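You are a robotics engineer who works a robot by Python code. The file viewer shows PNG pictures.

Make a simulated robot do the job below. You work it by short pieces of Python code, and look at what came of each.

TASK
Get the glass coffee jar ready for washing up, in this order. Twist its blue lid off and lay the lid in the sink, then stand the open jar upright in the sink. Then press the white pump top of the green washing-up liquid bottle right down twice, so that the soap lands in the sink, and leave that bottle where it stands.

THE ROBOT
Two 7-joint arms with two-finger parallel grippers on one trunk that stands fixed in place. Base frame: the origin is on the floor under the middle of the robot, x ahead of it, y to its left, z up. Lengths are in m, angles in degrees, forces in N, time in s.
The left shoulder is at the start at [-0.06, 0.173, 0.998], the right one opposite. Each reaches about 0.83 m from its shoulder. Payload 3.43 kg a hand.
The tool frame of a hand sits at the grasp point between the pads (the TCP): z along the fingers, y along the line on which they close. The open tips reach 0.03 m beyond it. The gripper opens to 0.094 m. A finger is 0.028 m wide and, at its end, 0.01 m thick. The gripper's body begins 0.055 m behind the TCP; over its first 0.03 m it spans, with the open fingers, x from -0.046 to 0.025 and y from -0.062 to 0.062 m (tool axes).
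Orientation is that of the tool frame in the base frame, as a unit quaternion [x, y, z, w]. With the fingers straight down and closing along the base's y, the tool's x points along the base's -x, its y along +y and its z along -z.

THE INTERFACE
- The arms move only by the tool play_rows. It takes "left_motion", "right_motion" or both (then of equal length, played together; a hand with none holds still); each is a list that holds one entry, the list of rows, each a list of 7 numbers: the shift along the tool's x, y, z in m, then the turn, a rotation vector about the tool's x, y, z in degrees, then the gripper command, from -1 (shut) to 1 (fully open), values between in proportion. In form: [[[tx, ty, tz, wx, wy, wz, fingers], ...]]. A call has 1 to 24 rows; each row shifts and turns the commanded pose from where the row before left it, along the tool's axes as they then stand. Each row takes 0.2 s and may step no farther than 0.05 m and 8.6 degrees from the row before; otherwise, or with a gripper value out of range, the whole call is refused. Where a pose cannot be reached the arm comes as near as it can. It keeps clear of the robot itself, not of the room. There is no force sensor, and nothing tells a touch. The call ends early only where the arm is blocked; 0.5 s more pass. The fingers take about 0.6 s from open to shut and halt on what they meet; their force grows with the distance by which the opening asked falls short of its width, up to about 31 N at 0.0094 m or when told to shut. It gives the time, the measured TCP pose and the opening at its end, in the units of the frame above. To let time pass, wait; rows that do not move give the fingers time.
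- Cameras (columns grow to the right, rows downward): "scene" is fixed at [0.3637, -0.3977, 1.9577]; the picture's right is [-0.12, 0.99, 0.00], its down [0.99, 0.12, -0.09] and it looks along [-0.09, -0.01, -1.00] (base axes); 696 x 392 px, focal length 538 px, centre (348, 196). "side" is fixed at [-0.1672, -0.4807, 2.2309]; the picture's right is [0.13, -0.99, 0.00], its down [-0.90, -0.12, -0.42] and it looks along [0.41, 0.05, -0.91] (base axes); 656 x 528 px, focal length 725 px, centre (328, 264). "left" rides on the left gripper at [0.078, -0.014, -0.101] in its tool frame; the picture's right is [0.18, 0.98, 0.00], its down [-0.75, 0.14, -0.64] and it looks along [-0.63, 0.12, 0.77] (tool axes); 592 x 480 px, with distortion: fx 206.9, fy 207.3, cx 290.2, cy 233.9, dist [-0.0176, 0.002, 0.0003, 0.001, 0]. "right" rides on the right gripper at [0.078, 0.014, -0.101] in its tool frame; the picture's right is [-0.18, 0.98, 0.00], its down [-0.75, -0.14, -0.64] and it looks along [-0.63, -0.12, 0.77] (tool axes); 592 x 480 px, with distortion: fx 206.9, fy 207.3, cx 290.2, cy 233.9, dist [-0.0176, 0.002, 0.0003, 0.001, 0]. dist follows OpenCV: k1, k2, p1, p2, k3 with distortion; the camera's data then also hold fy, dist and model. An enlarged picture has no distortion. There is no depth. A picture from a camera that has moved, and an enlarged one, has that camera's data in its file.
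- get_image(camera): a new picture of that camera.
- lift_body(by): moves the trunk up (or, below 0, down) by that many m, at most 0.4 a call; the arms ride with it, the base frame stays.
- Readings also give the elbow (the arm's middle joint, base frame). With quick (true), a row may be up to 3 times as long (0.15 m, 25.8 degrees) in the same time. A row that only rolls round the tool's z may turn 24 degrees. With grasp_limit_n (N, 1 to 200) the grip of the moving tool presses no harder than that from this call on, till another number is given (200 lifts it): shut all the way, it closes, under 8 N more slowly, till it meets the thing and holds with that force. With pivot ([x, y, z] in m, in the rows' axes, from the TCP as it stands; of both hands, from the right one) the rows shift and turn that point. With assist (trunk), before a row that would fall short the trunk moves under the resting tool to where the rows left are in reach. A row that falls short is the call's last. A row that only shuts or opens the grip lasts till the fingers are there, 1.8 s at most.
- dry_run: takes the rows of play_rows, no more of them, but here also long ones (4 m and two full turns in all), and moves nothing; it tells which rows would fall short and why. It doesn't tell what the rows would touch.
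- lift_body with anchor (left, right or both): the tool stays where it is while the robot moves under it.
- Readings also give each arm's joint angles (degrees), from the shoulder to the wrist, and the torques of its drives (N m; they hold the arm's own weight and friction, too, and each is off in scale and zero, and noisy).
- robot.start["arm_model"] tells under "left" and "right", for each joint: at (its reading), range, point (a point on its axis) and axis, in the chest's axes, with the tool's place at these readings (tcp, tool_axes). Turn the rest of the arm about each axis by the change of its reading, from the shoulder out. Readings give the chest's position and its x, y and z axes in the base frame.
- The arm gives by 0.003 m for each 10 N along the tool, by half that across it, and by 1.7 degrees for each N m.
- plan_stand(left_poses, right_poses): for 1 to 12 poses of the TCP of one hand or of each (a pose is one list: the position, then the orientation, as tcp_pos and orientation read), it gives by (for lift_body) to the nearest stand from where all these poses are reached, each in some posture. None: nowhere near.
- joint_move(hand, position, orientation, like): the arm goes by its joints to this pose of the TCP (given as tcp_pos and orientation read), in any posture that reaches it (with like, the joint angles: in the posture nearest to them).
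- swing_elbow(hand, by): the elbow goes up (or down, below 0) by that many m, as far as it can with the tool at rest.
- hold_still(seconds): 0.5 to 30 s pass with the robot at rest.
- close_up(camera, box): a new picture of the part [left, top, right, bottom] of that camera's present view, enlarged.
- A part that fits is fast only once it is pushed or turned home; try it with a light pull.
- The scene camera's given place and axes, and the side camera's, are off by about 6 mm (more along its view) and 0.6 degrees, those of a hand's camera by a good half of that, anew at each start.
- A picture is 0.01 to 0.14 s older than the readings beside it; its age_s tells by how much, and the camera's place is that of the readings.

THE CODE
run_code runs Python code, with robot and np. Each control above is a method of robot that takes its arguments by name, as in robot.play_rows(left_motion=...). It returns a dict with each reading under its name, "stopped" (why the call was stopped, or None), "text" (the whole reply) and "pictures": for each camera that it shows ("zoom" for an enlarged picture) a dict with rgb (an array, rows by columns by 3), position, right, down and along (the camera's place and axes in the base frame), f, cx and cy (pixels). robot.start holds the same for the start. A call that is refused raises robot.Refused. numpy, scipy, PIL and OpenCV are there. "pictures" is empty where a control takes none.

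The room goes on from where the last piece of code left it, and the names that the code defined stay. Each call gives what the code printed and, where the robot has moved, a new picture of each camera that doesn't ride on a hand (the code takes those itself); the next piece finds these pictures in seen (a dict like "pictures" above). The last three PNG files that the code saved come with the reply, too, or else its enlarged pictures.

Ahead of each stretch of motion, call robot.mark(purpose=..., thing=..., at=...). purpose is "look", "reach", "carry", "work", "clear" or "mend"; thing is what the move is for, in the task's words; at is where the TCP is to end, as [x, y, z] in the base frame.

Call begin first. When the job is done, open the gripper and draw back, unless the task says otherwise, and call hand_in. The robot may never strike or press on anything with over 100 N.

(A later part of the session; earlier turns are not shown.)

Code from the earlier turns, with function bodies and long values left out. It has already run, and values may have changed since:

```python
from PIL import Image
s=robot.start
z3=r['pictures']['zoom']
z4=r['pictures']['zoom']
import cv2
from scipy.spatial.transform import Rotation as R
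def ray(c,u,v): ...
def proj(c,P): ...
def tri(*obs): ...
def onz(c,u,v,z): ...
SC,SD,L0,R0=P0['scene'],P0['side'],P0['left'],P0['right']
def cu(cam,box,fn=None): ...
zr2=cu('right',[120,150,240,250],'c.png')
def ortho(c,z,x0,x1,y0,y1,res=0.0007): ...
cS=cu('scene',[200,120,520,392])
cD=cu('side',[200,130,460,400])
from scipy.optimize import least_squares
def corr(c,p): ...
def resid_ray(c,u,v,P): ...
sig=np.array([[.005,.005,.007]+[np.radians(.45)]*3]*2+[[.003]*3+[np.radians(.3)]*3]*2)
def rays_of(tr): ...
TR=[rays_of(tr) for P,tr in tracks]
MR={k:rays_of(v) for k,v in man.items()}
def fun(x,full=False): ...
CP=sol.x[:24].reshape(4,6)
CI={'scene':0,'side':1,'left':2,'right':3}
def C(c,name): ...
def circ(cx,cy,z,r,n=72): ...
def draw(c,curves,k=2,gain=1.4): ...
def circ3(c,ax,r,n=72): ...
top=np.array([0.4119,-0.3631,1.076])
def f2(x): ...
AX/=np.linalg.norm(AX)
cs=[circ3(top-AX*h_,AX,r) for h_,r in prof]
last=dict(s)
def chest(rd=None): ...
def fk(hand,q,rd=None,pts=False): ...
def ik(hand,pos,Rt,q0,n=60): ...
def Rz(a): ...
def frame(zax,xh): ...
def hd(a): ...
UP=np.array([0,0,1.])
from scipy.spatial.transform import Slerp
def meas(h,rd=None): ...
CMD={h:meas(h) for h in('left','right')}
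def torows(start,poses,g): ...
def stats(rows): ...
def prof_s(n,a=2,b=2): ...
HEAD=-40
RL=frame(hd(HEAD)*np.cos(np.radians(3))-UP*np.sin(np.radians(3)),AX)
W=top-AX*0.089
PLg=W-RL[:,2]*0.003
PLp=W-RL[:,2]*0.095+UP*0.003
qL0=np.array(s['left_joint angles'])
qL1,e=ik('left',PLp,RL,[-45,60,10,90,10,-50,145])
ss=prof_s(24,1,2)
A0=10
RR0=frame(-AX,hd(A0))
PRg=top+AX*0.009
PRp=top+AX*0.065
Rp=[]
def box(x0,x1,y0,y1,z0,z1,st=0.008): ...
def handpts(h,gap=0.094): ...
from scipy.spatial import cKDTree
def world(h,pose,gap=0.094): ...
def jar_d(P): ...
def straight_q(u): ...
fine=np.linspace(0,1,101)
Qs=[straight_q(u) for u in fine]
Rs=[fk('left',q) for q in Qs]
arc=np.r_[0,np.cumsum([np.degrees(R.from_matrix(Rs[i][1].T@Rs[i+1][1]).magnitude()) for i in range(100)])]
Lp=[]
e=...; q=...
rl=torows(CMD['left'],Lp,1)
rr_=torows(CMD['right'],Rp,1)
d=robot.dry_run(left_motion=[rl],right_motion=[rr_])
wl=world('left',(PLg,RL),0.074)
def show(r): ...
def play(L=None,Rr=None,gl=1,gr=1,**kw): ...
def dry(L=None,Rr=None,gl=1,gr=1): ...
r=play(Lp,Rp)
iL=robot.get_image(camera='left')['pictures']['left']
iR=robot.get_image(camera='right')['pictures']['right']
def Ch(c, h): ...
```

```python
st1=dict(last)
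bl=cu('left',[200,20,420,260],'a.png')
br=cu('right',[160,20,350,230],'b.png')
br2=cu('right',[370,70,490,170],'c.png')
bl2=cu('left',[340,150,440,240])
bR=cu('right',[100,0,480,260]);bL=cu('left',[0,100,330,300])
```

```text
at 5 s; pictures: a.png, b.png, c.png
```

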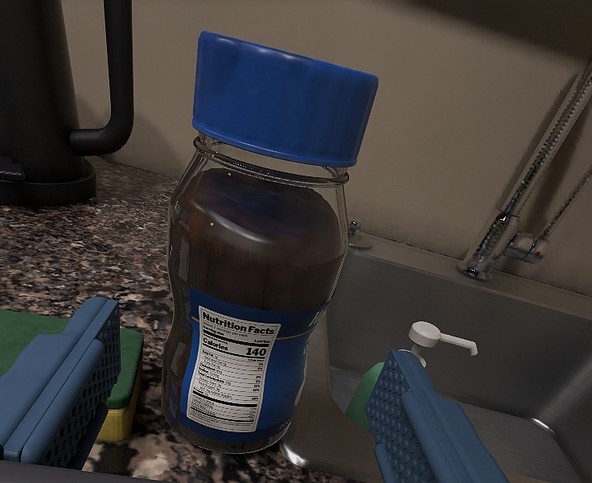

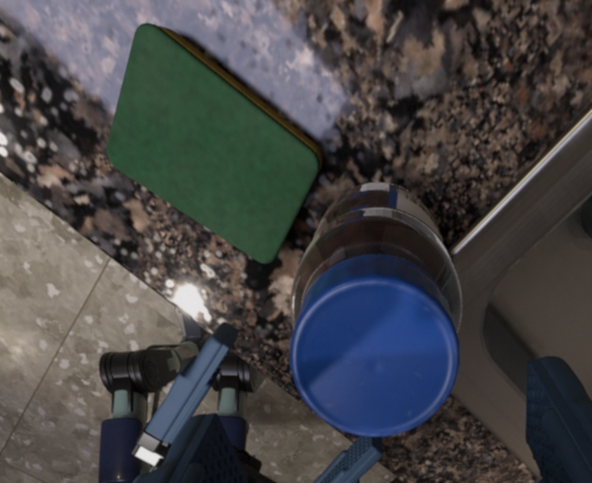

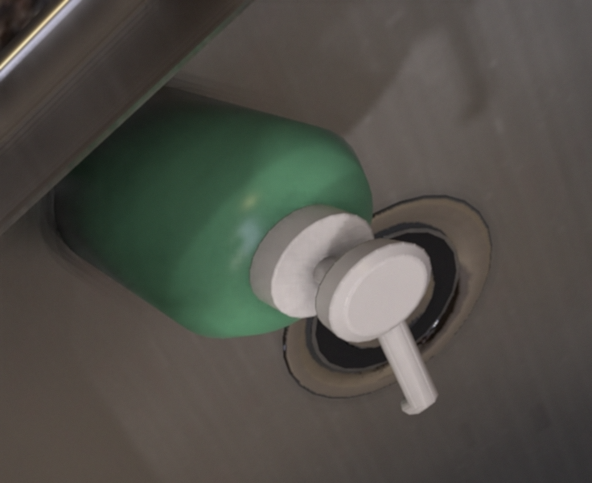

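```python
def match(cref,c,z,x0,x1,y0,y1,ok,res=0.001,h=14,sr=14,th=0.66,step=16):
    A=[cv2.GaussianBlur(cv2.cvtColor(ortho(k,z,x0,x1,y0,y1,res),cv2.COLOR_RGB2GRAY).astype(np.float32),(0,0),1.2) for k in(cref,c)]
    A=[a-cv2.GaussianBlur(a,(0,0),4) for a in A];out=[]
    for i in range(h+sr,A[0].shape[0]-h-sr,step):
        for j in range(h+sr,A[0].shape[1]-h-sr,step):
            P=np.array([x0+i*res,y0+j*res,z]);T=A[0][i-h:i+h+1,j-h:j+h+1]
            if not ok(P) or T.std()<2.5: continue
            m=cv2.matchTemplate(A[1][i-h-sr:i+h+sr+1,j-h-sr:j+h+sr+1],T,cv2.TM_CCOEFF_NORMED)
            _,mx,_,(b,a)=cv2.minMaxLoc(m)
            if mx>th and 0<a<2*sr and 0<b<2*sr:
                da=0.5*(m[a-1,b]-m[a+1,b])/(m[a-1,b]-2*m[a,b]+m[a+1,b]);db=0.5*(m[a,b-1]-m[a,b+1])/(m[a,b-1]-2*m[a,b]+m[a,b+1])
                out.append((proj(cref,P)[0],proj(c,P+np.array([(a+da-sr)*res,(b+db-sr)*res,0]))[0]))
    return out
E_=np.array([0.7106,0.7036,0]);N_=np.array([0.7036,-0.7106,0])
okg=lambda P:(P@N_>0.45) and (P@N_<0.50 or P@E_>0.02) and np.hypot(P[0]-0.47,P[1]+0.285)>0.065
m1=match(C(cD,'side'),Ch(bR,'right'),0.911,0.15,0.68,-0.65,-0.15,okg);m2=match(C(cS,'scene'),Ch(bR,'right'),0.911,0.15,0.68,-0.65,-0.15,okg)
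m3=match(C(cD,'side'),Ch(bL,'left'),0.911,0.25,0.65,-0.5,-0.1,okg,sr=20,th=0.6)
print(len(m1),len(m2),len(m3))
# views: (camera index, rotation that carries the start-frame correction)
I3=np.eye(3);TL=meas('left',st1)[1]@meas('left',s)[1].T;TRr=meas('right',st1)[1]@meas('right',s)[1].T
VIEWS=[(0,I3),(1,I3),(2,I3),(3,I3),(2,TL),(3,TRr)]
TR2=list(TR)+[[(1,)+ray(cD,*a),(5,)+ray(bR,*b)] for a,b in m1]+[[(0,)+ray(cS,*a),(5,)+ray(bR,*b)] for a,b in m2]+[[(1,)+ray(cD,*a),(4,)+ray(bL,*b)] for a,b in m3]
MR2={k:list(v) for k,v in MR.items()}
d1,d2=ray(bl,201,31)[1],ray(bl,380,75)[1];dm=(d1+d2)/np.linalg.norm(d1+d2)
MR2['lid']+=[(5,)+ray(br,375,358),(4,np.array(bl['position']),dm)]
MR2['pump']+=[(5,)+ray(br2,390,290),(4,)+ray(bl,426,329)]
MR2['spout']=[(1,)+ray(z3,378,237),(0,)+ray(z4,274,163),(3,)+ray(zr2,186,289),(4,)+ray(bl,475,353),(5,)+ray(br2,411,408)]
def BA(TRs,MRs,X0s,VIEWS):
    ti=np.array([n for n,t in enumerate(TRs) for o in t]);tk=np.array([o[0] for t in TRs for o in t]);to=np.array([o[1] for t in TRs for o in t]);td=np.array([o[2] for t in TRs for o in t])
    w=np.ones(len(ti));mk=list(MRs);nv=len(VIEWS)
    def fun(x,full=False):
        cp0=x[:24].reshape(4,6);zc=x[24];ex=x[25+3*len(mk):].reshape(-1,6)
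        cp=np.array([np.r_[T@cp0[k,:3],T@cp0[k,3:]] for k,T in VIEWS]);cp[2:]+=ex
        Rm=R.from_rotvec(cp[:,3:]).as_matrix()
        o=to+cp[tk,:3];d=np.einsum('nij,nj->ni',Rm[tk],td)
        p=o+d*((zc-o[:,2])/d[:,2])[:,None]
        m=np.stack([np.bincount(ti,p[:,a]*w)/np.maximum(np.bincount(ti,w),1e-9) for a in range(2)],1)
        scale=(1.34+cp[3,2]-zc)/0.43
        e=(p[:,:2]-m[ti])/scale
        if full: return e,cp
        out=[(cp0/sig).ravel(),(ex/np.r_[[0.0004]*3,[np.radians(0.08)]*3]).ravel(),(e*w[:,None]/0.001).ravel()]
        for n,k_ in enumerate(mk):
            P=x[25+3*n:28+3*n]
            for k,o_,d_ in MRs[k_]: out.append(np.cross(P-o_-cp[k,:3],Rm[k]@d_)/0.0006/scale)
        return np.concatenate(out)
    x=np.r_[CP.ravel(),0.911,np.ravel(X0s),np.zeros(6*(nv-2))]
    for th in(0.008,0.003,0.0015,0.001):
        w=(np.linalg.norm(fun(x,True)[0],axis=1)<th)*1.+1e-6
        so=least_squares(fun,x,x_scale=0.01);x=so.x
    print(int(w.sum()),len(w),'prior',so.fun[:24].round(1));nm=sum(len(v) for v in MRs.values())
    print('pt res',np.linalg.norm(so.fun[-3*nm:].reshape(-1,3),axis=1).round(1))
    print('zc',x[24],dict(zip(mk,x[25:25+3*len(mk)].reshape(-1,3))),np.sqrt(np.diag(np.linalg.inv(so.jac.T@so.jac)))[24:25+3*len(mk)])
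    return x,fun(x,True)[1]
xb,CV=BA(TR2,MR2,[[.412,-.363,1.076],[.407,-.594,.9265],[.352,-.737,.743],[.369,-.63,.919]],VIEWS)
print(xb[:24].reshape(4,6)*np.r_[[1000]*3,[57.3]*3])
```

```text
65 90 85
833 872 prior [ 0.5 -0.3  0.1 -0.9  0.9  0.4  0.7  0.8 -0.1 -0.3  0.3  0.2  1.5  0.2
  0.1 -0.1 -0.  -0.   0.8  0.4 -0.9 -0.2  0.9  0.7]
pt res [1.  0.4 0.7 2.2 1.9 1.4 0.4 2.3 2.8 1.1 0.4 0.6 0.7 0.8 0.1 1.3 0.3 1.2]
zc 0.9087378147323276 {'lid': array([ 0.4158, -0.3619,  1.0745]), 'pump': array([ 0.4109, -0.5935,  0.9252]), 'drain': array([ 0.3554, -0.7366,  0.7408]), 'spout': array([ 0.3722, -0.6291,  0.9161])} [0.0009 0.0005 0.0005 0.0009 0.0007 0.001  0.0011 0.001  0.0015 0.0019
 0.0007 0.0011 0.0011]
[[ 2.6043 -1.7275  0.5618 -0.4132  0.4234  0.1777]
 [ 3.4859  4.116  -0.6921 -0.1222  0.1423  0.0976]
 [ 4.6467  0.4571  0.1708 -0.0172 -0.0007 -0.0121]
 [ 2.3401  1.3079 -2.6225 -0.0553  0.268   0.2195]]
at 5 s; pictures: none, as the robot has not moved
```

```python
CP=xb[:24].reshape(4,6);top=xb[25:28].copy();PUMP=xb[28:31].copy();DRAIN=xb[31:34].copy();SPOUT=xb[34:37].copy();ZC=xb[24]
prof=[(0.0,0.0318),(0.0255,0.0322),(0.031,0.031),(0.045,0.037),(0.065,0.040),(0.092,0.036),(0.125,0.0405),(0.162,0.0385)]
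cs=[circ3(top-AX*h_,AX,r) for h_,r in prof]
Image.fromarray(draw(corr(bl,CV[4]),cs,gain=1.6)).save('a.png')
Image.fromarray(draw(corr(br,CV[5]),cs)).save('b.png')
# fingertip check
def tips(h,gap):
    p,Rm=meas(h);return [p+np.array([[-.007,sg*gap/2,.03],[.007,sg*gap/2,.03],[.014,sg*gap/2,0.0],[.014,sg*gap/2,-.04],[-.014,sg*gap/2,-.04],[-.014,sg*gap/2,0],[-.007,sg*gap/2,.03]])@Rm.T for sg in(1,-1)]
Image.fromarray(draw(corr(bR,CV[5]),tips('right',.094)+tips('left',.094),gain=1.8)).save('c.png')
```

```text
at 5 s; pictures: a.png, b.png, c.png
```

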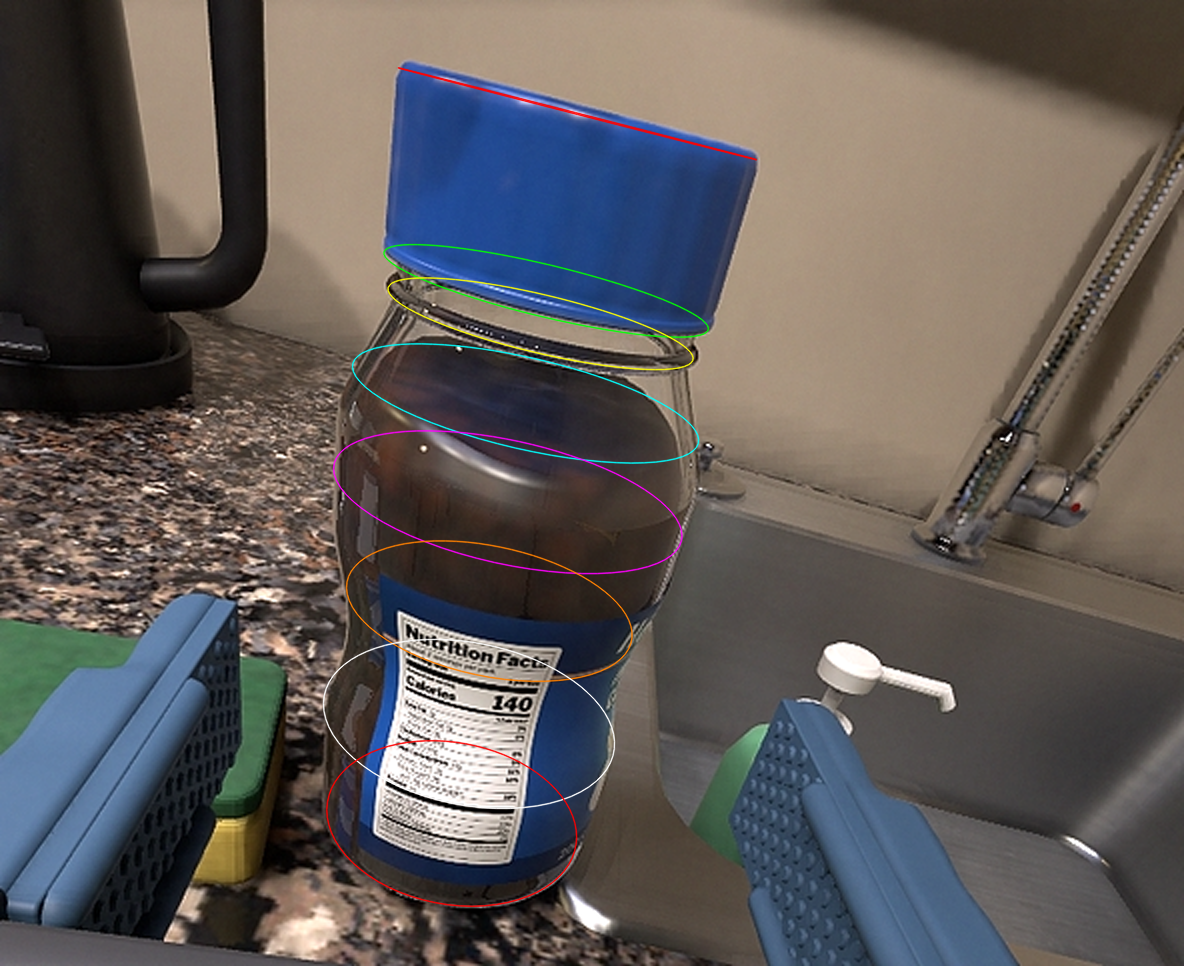

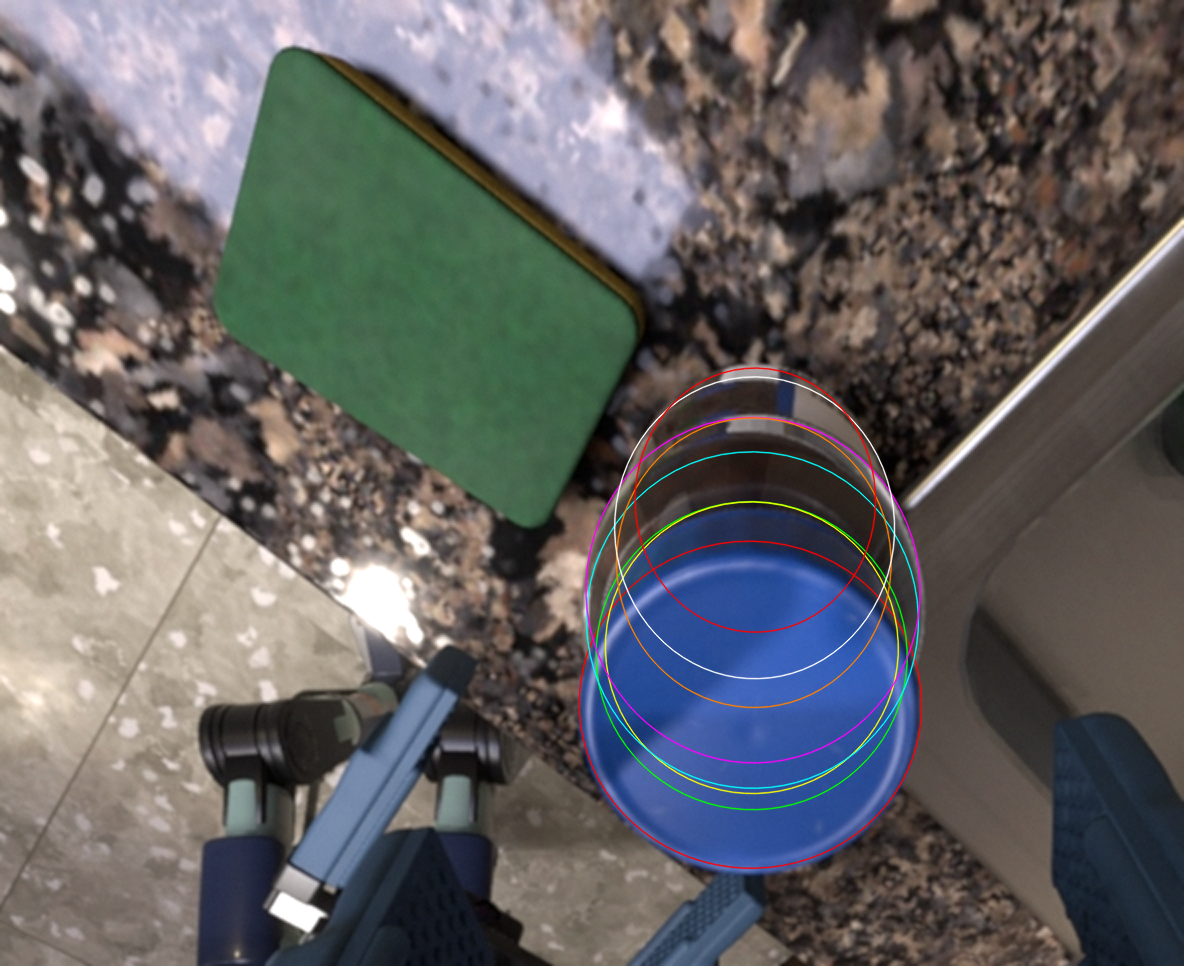

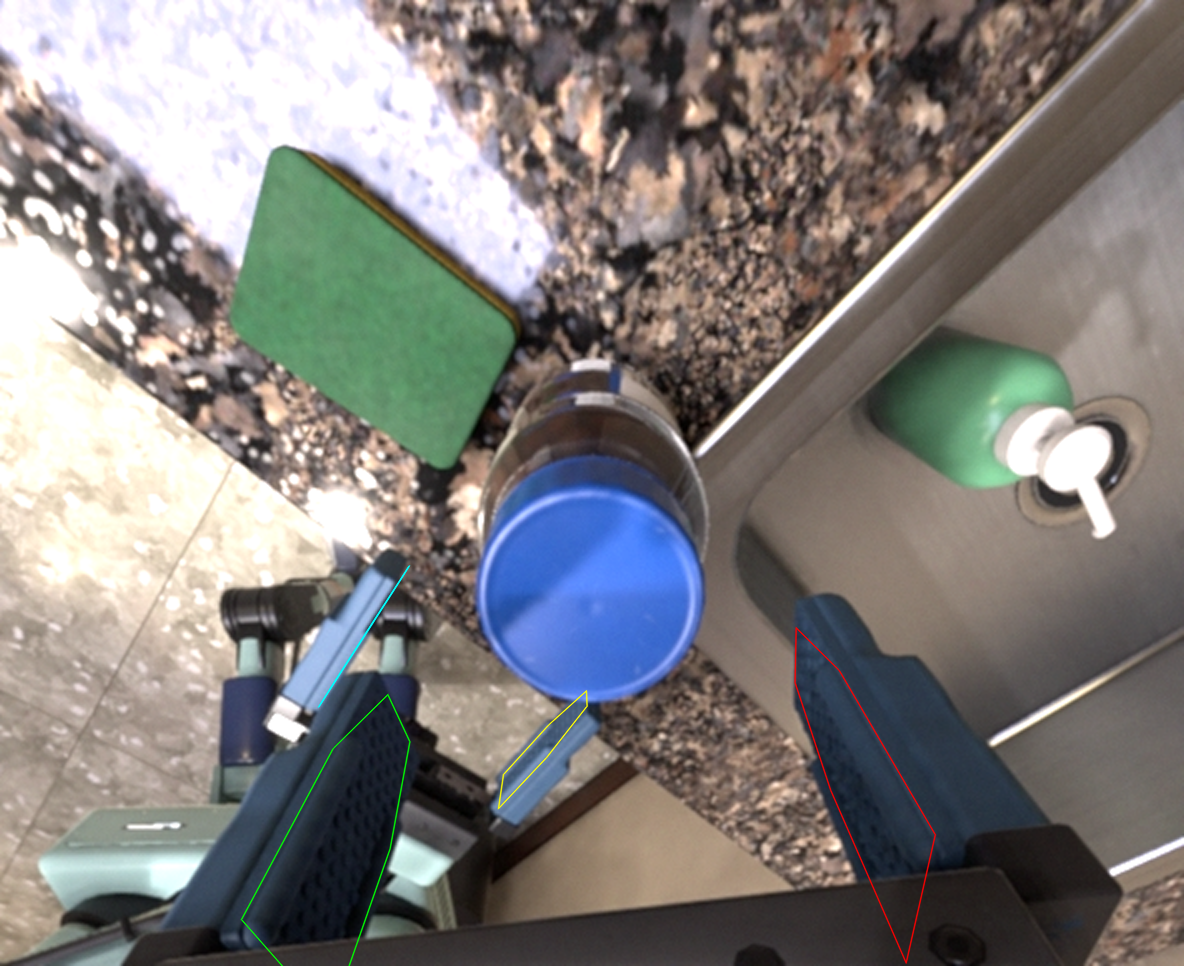

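```python
def lin(a,b,us):
    sl=Slerp([0,1],R.from_matrix([a[1],b[1]]))
    return [(a[0]+(b[0]-a[0])*u,sl(min(max(u,0),1)).as_matrix()) for u in us]
W=top-AX*0.091
PLg=W-RL[:,2]*0.003
PRg=top+AX*0.008
us=prof_s(7,1,2)
Lp=[]
d=PLg-CMD['left'][0];da=RL[:,2]*(d@RL[:,2]);dl=d-da
for u in us: Lp.append((CMD['left'][0]+da*u+dl*min(1,u*2.5),RL))
Rp=lin(CMD['right'],(PRg,RR0),us)
Lp+= [Lp[-1]]*2;Rp+=[Rp[-1]]*2
robot.mark(purpose='reach',thing='glass coffee jar and its blue lid',at=[float(a) for a in PLg])
r=play(Lp,Rp,gl=[1]*8+[-1],gr=1)
def Ch(c,h,rd=None):
    R0_=meas(h,s)[1];Rn=meas(h,rd)[1];p=CP[CI[h]]
    return corr(c,np.r_[Rn@R0_.T@p[:3],Rn@R0_.T@p[3:]])
iL=robot.get_image(camera='left')['pictures']['left'];iR=cu('right',[170,80,410,300])
Image.fromarray(draw(Ch(iL,'left'),cs,gain=1.2)).save('a.png')
Image.fromarray(draw(Ch(iR,'right'),cs[:2],gain=1.5)).save('b.png')
```

```text
stopped None t 8.1
left [ 0.4091 -0.3624  0.9838] err mm [-2.   0.1  0.1] deg [ 0.1 -0.1 -0.2] gap 0.081 
  q [-32.2, 66.3, 31.0, 83.1, 12.8, -51.3, 125.9] tau [-5.29, -15.46, 6.17, -4.15, -0.71, -0.67, 0.18] el [0.214, 0.0388, 1.1173]
right [ 0.4156 -0.3599  1.0828] err mm [-0.4  1.7  0.3] deg [0.1 0.  0. ] gap 0.0942 
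  q [8.3, 22.9, 3.4, 51.3, -22.1, 95.8, 159.4] tau [-4.61, -14.65, 1.63, -5.69, -0.15, -0.01, 0.11] el [0.1322, -0.2901, 1.2304]
chest [-0.0897, 0.001, 1.0018]
at 8 s; pictures: scene, side, a.png, b.png
```

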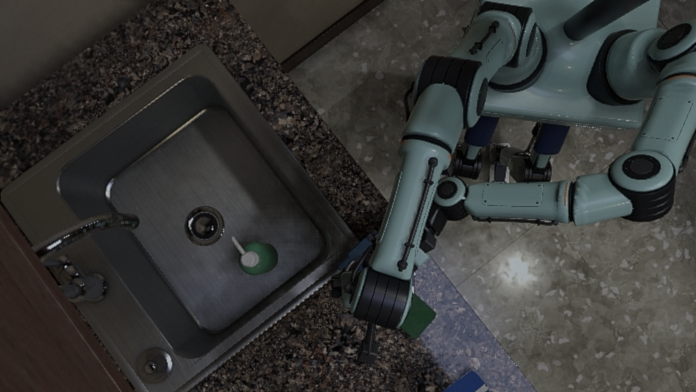

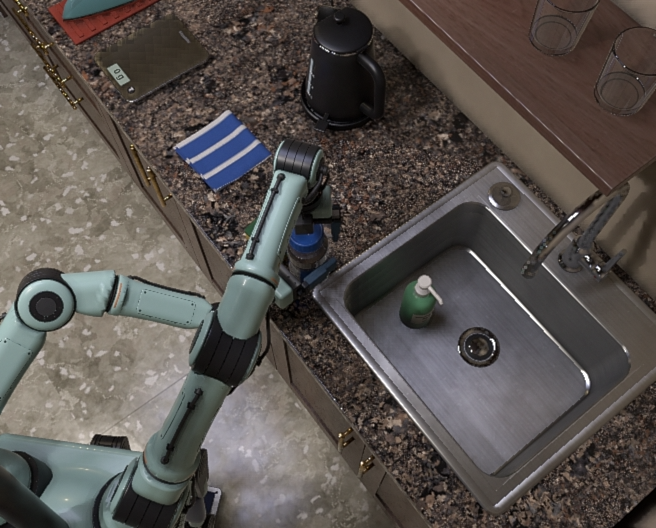

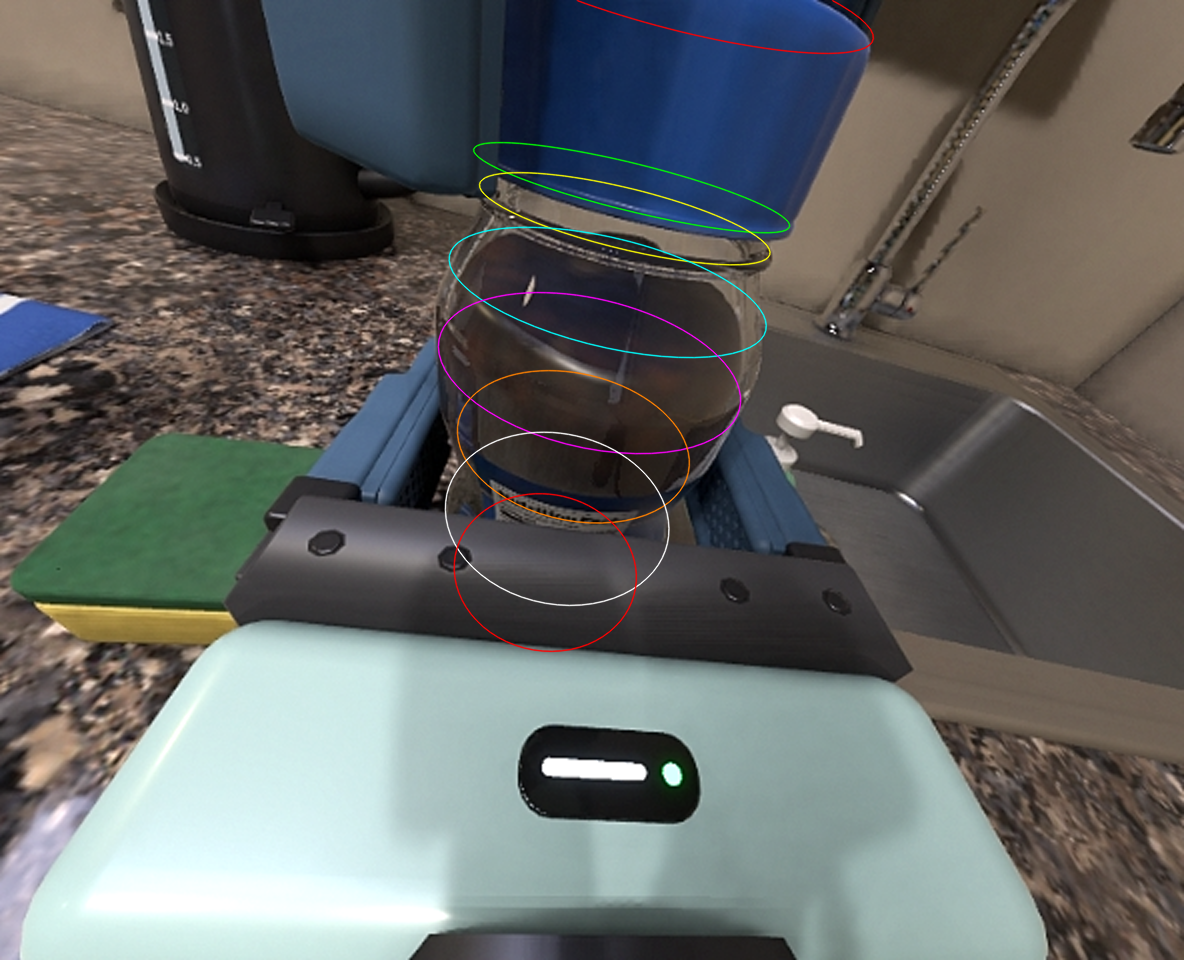

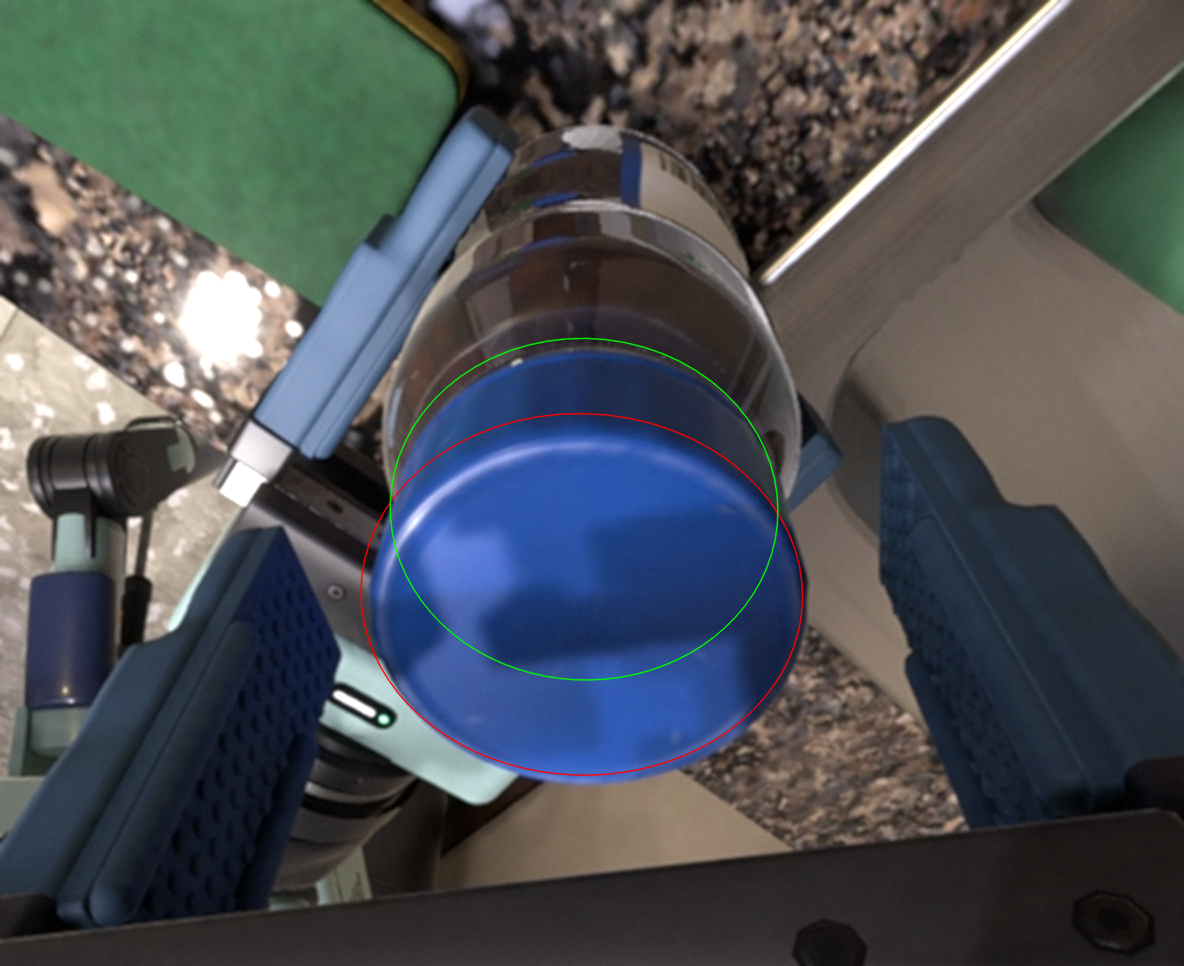

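```python
top=np.array([0.4143,-0.3630,1.0745])
PRg=top+AX*0.008+np.array([0,-0.0007,0])
robot.mark(purpose='work',thing='blue lid of the coffee jar',at=[float(a) for a in PRg])
r=play(None,[(PRg,RR0),(PRg,RR0)],gr=[1,-1])
ref=cu('right',[200,130,380,280]);refL=cu('left',[200,0,440,280])
PITCH=0.004
def twist(a,extra=0): return (PRg+AX*(PITCH*a/360+extra),R.from_rotvec(AX*np.radians(a)).as_matrix()@RR0)
angs=np.cumsum([4,7]+[8.5]*11)
r=play(None,[twist(a) for a in angs],gr=-1);ANG=angs[-1];print(ANG)
n1=cu('right',[200,130,380,280]);n2=cu('left',[200,0,440,280])
def sbs(fn,*ims,gain=1.6): 
    hh=max(i.shape[0] for i in ims)
    Image.fromarray(np.clip(np.hstack([np.pad(i,((0,hh-i.shape[0]),(0,0),(0,0))) for i in ims])*gain,0,255).astype(np.uint8)).save(fn)
sbs('a.png',ref['rgb'],n1['rgb']);sbs('b.png',refL['rgb'],n2['rgb'])
```

```text
stopped None t 9.2
left [ 0.4091 -0.3625  0.9838] err mm [-2.   0.   0.1] deg [-0.  -0.3  0.1] gap 0.081 
  q [-32.1, 66.3, 31.1, 83.1, 12.7, -51.4, 126.0] tau [-5.33, -15.53, 5.85, -3.96, -0.53, -0.62, 0.17] el [0.214, 0.0388, 1.1173]
right [ 0.4134 -0.3625  1.0825] err mm [-1.1  1.   0. ] deg [ 0.1 -0.1  0. ] gap 0.064 
  q [8.5, 22.5, 3.4, 52.0, -21.9, 95.4, 159.3] tau [-4.42, -14.87, 1.36, -5.57, -0.33, 0.0, 0.12] el [0.1326, -0.2896, 1.232]
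chest [-0.0897, 0.001, 1.0018]
stopped None t 12.4
left [ 0.4091 -0.3622  0.9837] err mm [-2.   0.3 -0. ] deg [ 0.1 -0.3  0.1] gap 0.081 
  q [-32.3, 66.3, 31.0, 83.1, 13.0, -51.6, 125.8] tau [-5.4, -15.92, 5.78, -4.71, -0.55, -0.57, 0.05] el [0.214, 0.0388, 1.1173]
right [ 0.4154 -0.3631  1.0827] err mm [ 0.9  0.3 -1. ] deg [-0.1 -0.4 -0.3] gap 0.064 
  q [16.9, 23.3, 18.6, 51.5, -29.1, 97.0, 58.4] tau [-4.4, -16.95, 2.7, -5.08, 0.06, 0.64, 0.0] el [0.1325, -0.3035, 1.224]
chest [-0.0896, 0.0009, 1.0014]
104.5
at 12 s; pictures: scene, side, a.png, b.png
```

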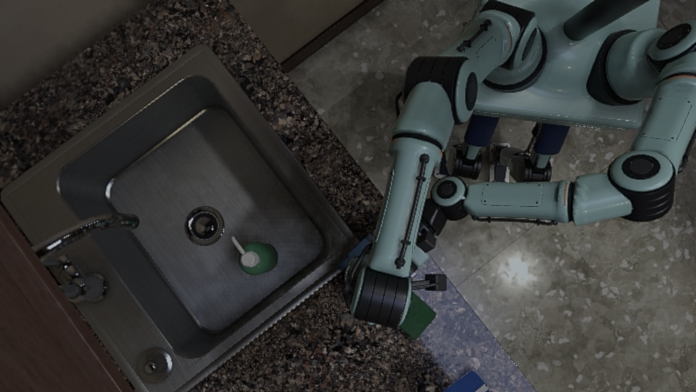

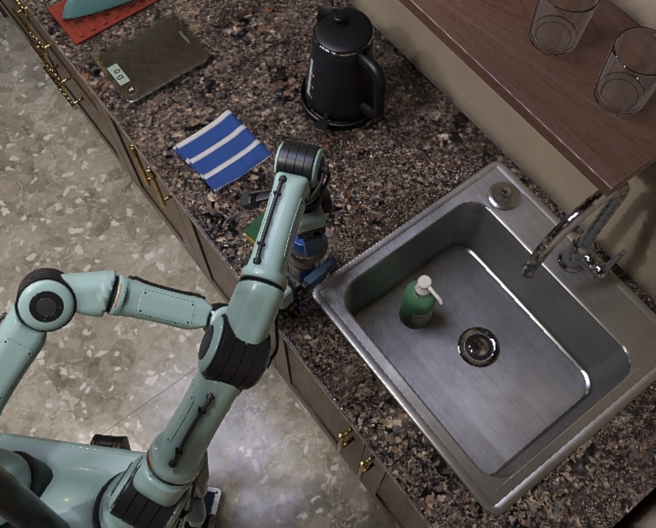

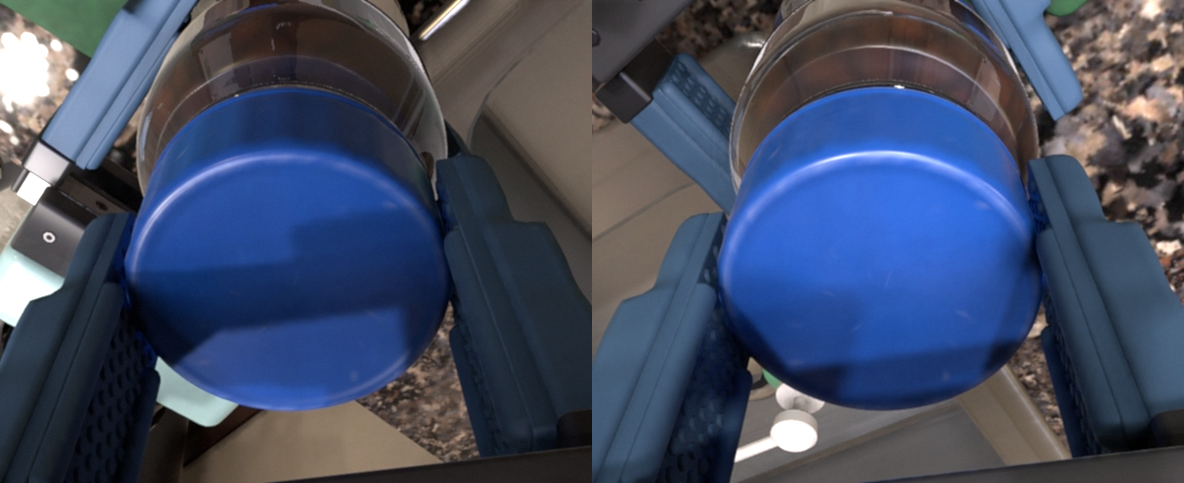

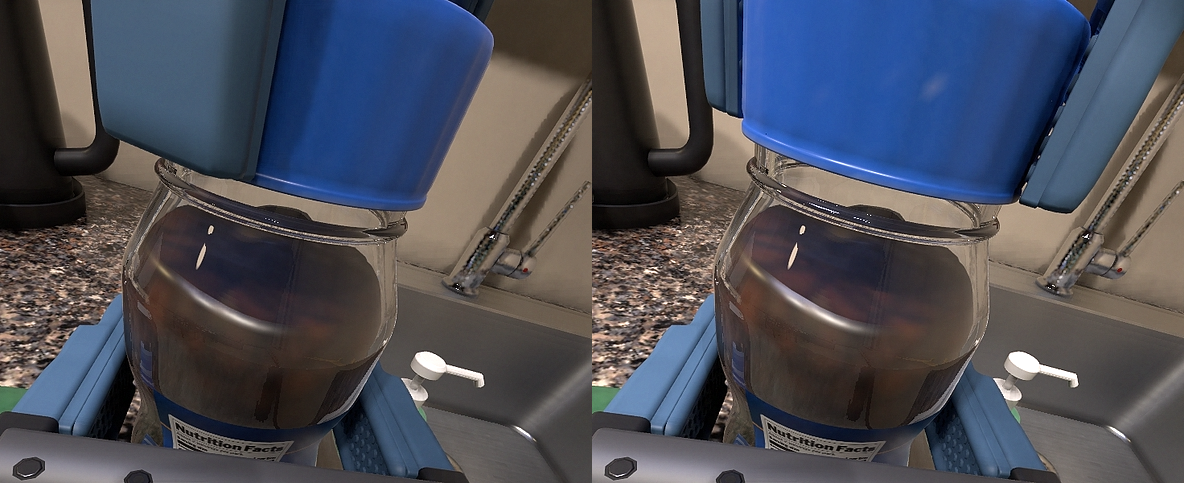

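```python
angs=ANG+np.cumsum([8.5]*23+[5])
r=play(None,[twist(a,0.0012*(a-ANG)/200) for a in angs],gr=-1);ANG=angs[-1];print(ANG)
print([l for l in r['text'].split('\n') if 'allow' in l])
n1=cu('right',[200,130,380,280]);n3=cu('left',[200,0,440,280])
sbs('a.png',ref['rgb'],n1['rgb']);sbs('b.png',n2['rgb'],n3['rgb'])
```

```text
stopped None t 17.6
left [ 0.4107 -0.3631  0.9848] err mm [-0.4 -0.6  1.1] deg [ 0.2 -0.1 -0.1] gap 0.081 
  q [-32.3, 66.3, 31.0, 82.8, 13.1, -51.1, 125.6] tau [-4.56, -16.22, 5.24, -4.19, -0.37, -0.92, 0.12] el [0.21, 0.0371, 1.117]
right [ 0.4156 -0.3626  1.0867] err mm [ 1.   0.7 -0.4] deg [ 0.1 -0.4  0.1] gap 0.064 
  q [30.8, 27.8, 47.9, 50.2, -44.2, 102.7, -136.3] tau [-3.13, -15.76, 2.78, -4.85, -0.84, 0.03, 0.08] el [0.1367, -0.3303, 1.2065]
chest [-0.0894, 0.0001, 1.0014]
305.0
["right joints allow a turn about the tool's z of: [320.0, -40.0]"]
at 18 s; pictures: scene, side, a.png, b.png
```

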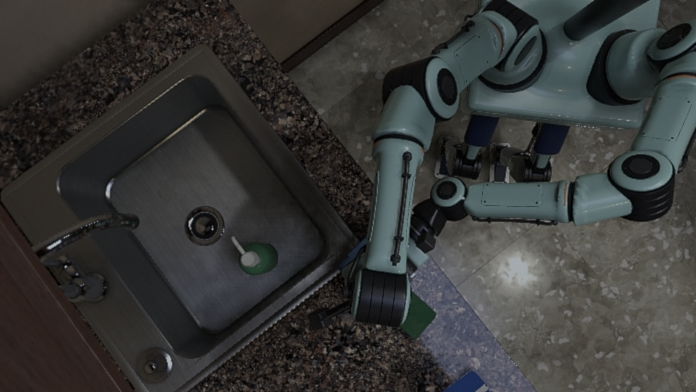

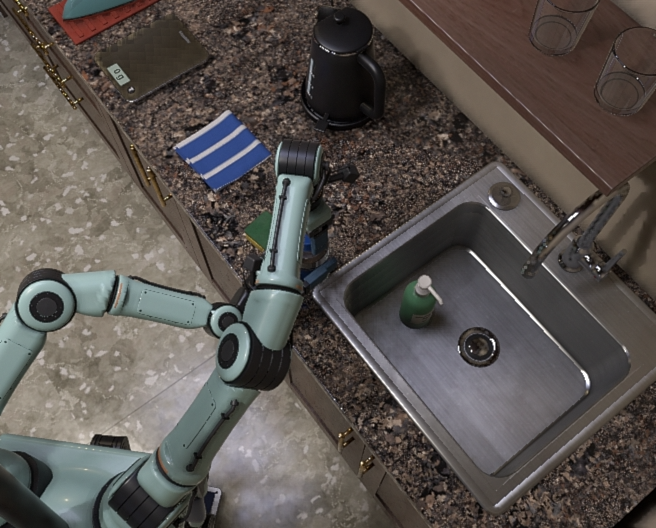

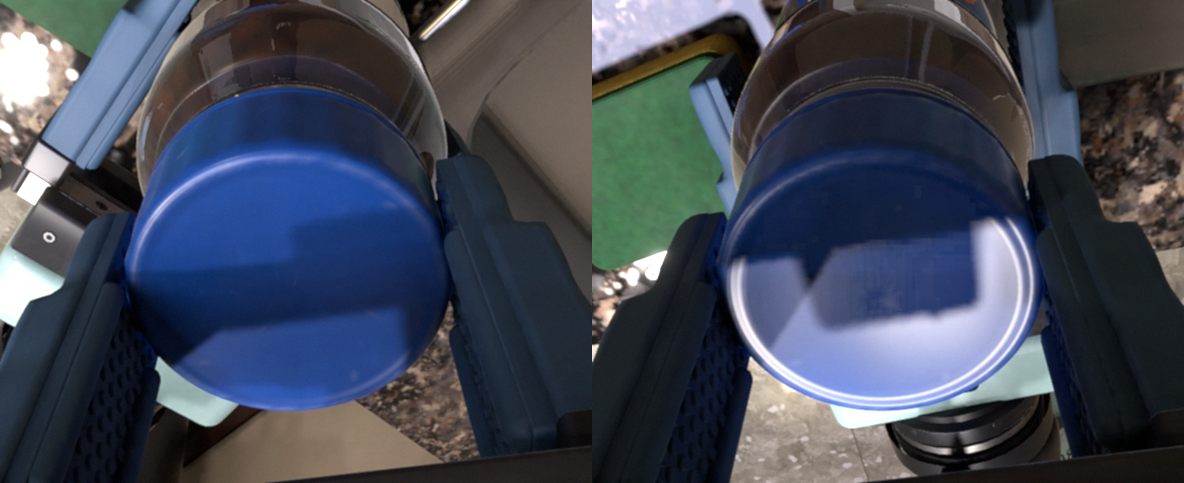

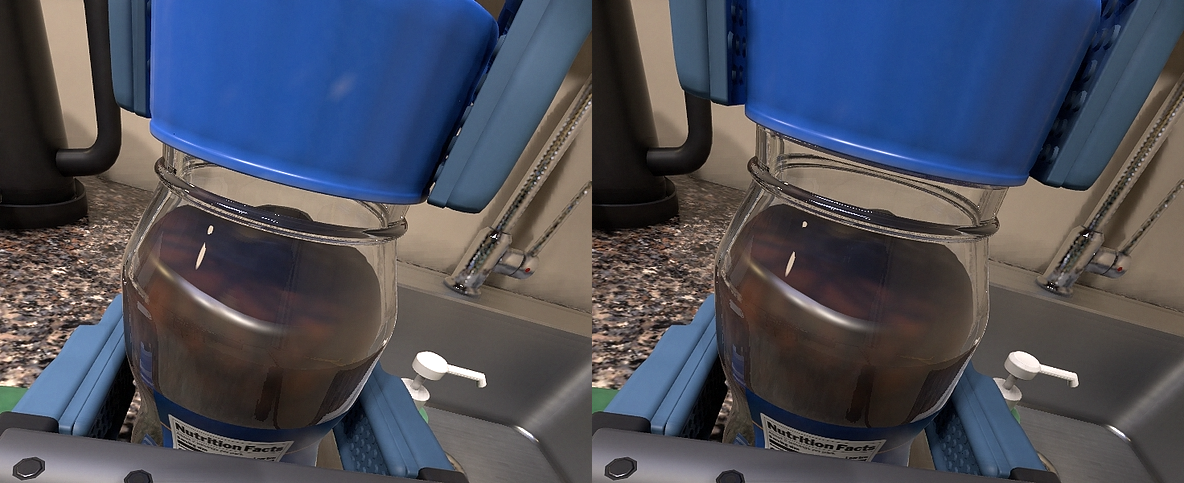

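```python
angs=ANG+np.cumsum([7,8,7,4]);ex=[0.0015,0.0025,0.0045,0.0062]
r=play(None,[twist(a,e) for a,e in zip(angs,ex)],gr=-1);ANG=angs[-1];print(ANG)
n4=cu('left',[200,0,440,280])
sbs('b.png',n3['rgb'],n4['rgb'])
```

```text
stopped None t 19.0
left [ 0.4105 -0.3629  0.9847] err mm [-0.6 -0.4  1. ] deg [ 0.2 -0.2 -0.1] gap 0.0809 
  q [-32.2, 66.3, 31.0, 82.9, 12.9, -51.3, 125.8] tau [-5.13, -16.15, 5.64, -4.41, -0.49, -0.77, 0.07] el [0.2092, 0.0402, 1.1137]
right [ 0.4153 -0.3626  1.0907] err mm [ 0.5  0.6 -1.7] deg [ 0. -0.  0.] gap 0.064 
  q [30.6, 28.9, 50.3, 48.1, -46.5, 104.9, -162.2] tau [-3.63, -16.79, 3.29, -4.07, -0.31, -0.05, 0.12] el [0.1374, -0.3285, 1.2018]
chest [-0.0894, -0.0, 1.0014]
331.0
at 19 s; pictures: scene, side, b.png
```

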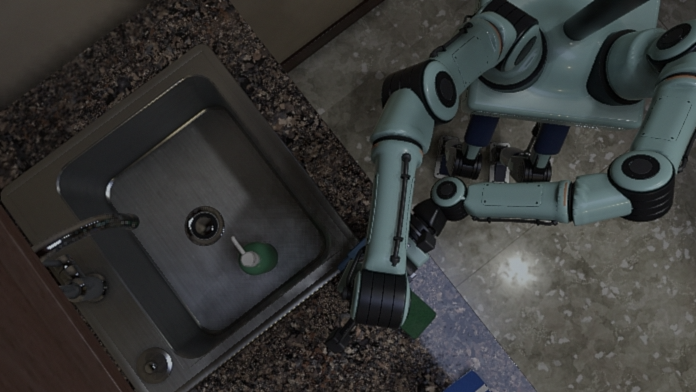

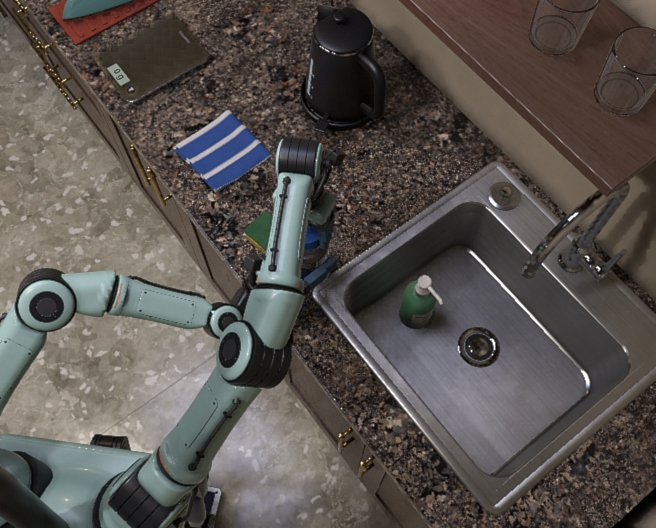

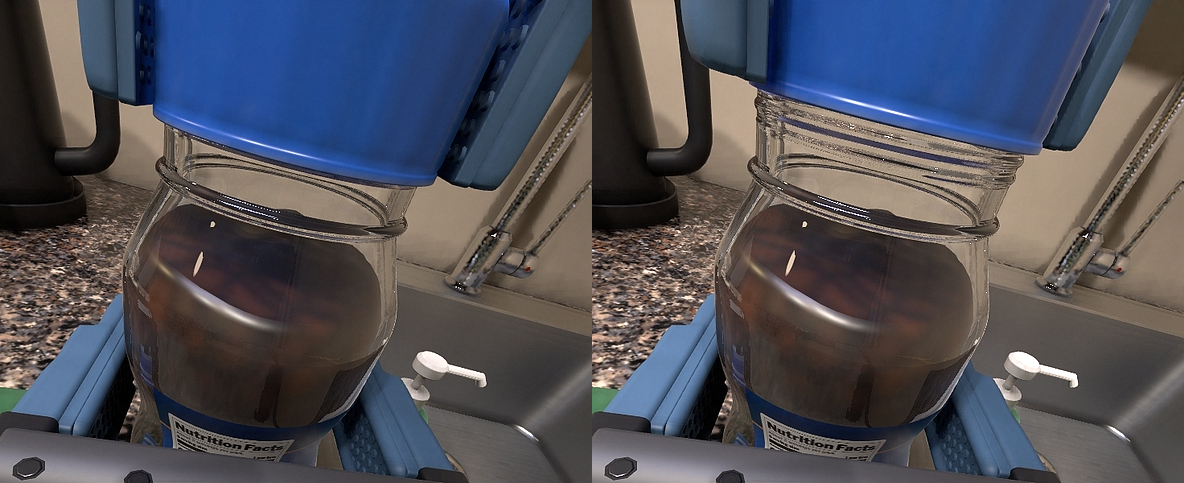

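```python
def EN(e,n,z): return E_*e+N_*n+UP*z
def en(P): return np.array([P@E_,P@N_,P[2]])
a_=cu('scene',[0,30,400,392]);b_=cu('side',[300,130,656,528])
def rect(e0,e1,n0,n1,z): return np.array([EN(e0,n0,z),EN(e1,n0,z),EN(e1,n1,z),EN(e0,n1,z),EN(e0,n0,z)])
LIDP=EN(-0.378,0.640,0.741);JARP=EN(-0.272,0.628,0.741)
cv_=[rect(-0.492,-0.036,0.55,0.925,0.912),rect(-0.475,-0.055,0.57,0.905,0.741),circ(*LIDP,0.032),circ(*JARP,0.041),circ(SPOUT[0],SPOUT[1],0.741,0.01),circ(PUMP[0],PUMP[1],0.741,0.032)]
Image.fromarray(draw(C(a_,'scene'),cv_,gain=2)).save('a.png');Image.fromarray(draw(C(b_,'side'),cv_,gain=1.3)).save('b.png')
sc=C(SC,'scene');print('wall',en(onz(sc,0,110,0.911)),en(onz(sc,155,0,0.911)),en(onz(sc,380,0,0.0)))
print(en(PUMP),en(SPOUT),en(DRAIN),en(top))
```

```text
wall [-0.6667  0.9283  0.911 ] [-0.6633  0.5503  0.911 ] [-0.6991 -0.1179  0.    ]
[-0.1256  0.7109  0.9252] [-0.1782  0.7089  0.9161] [-0.2657  0.7735  0.7408] [0.039  0.5494 1.0745]
at 19 s; pictures: a.png, b.png
```

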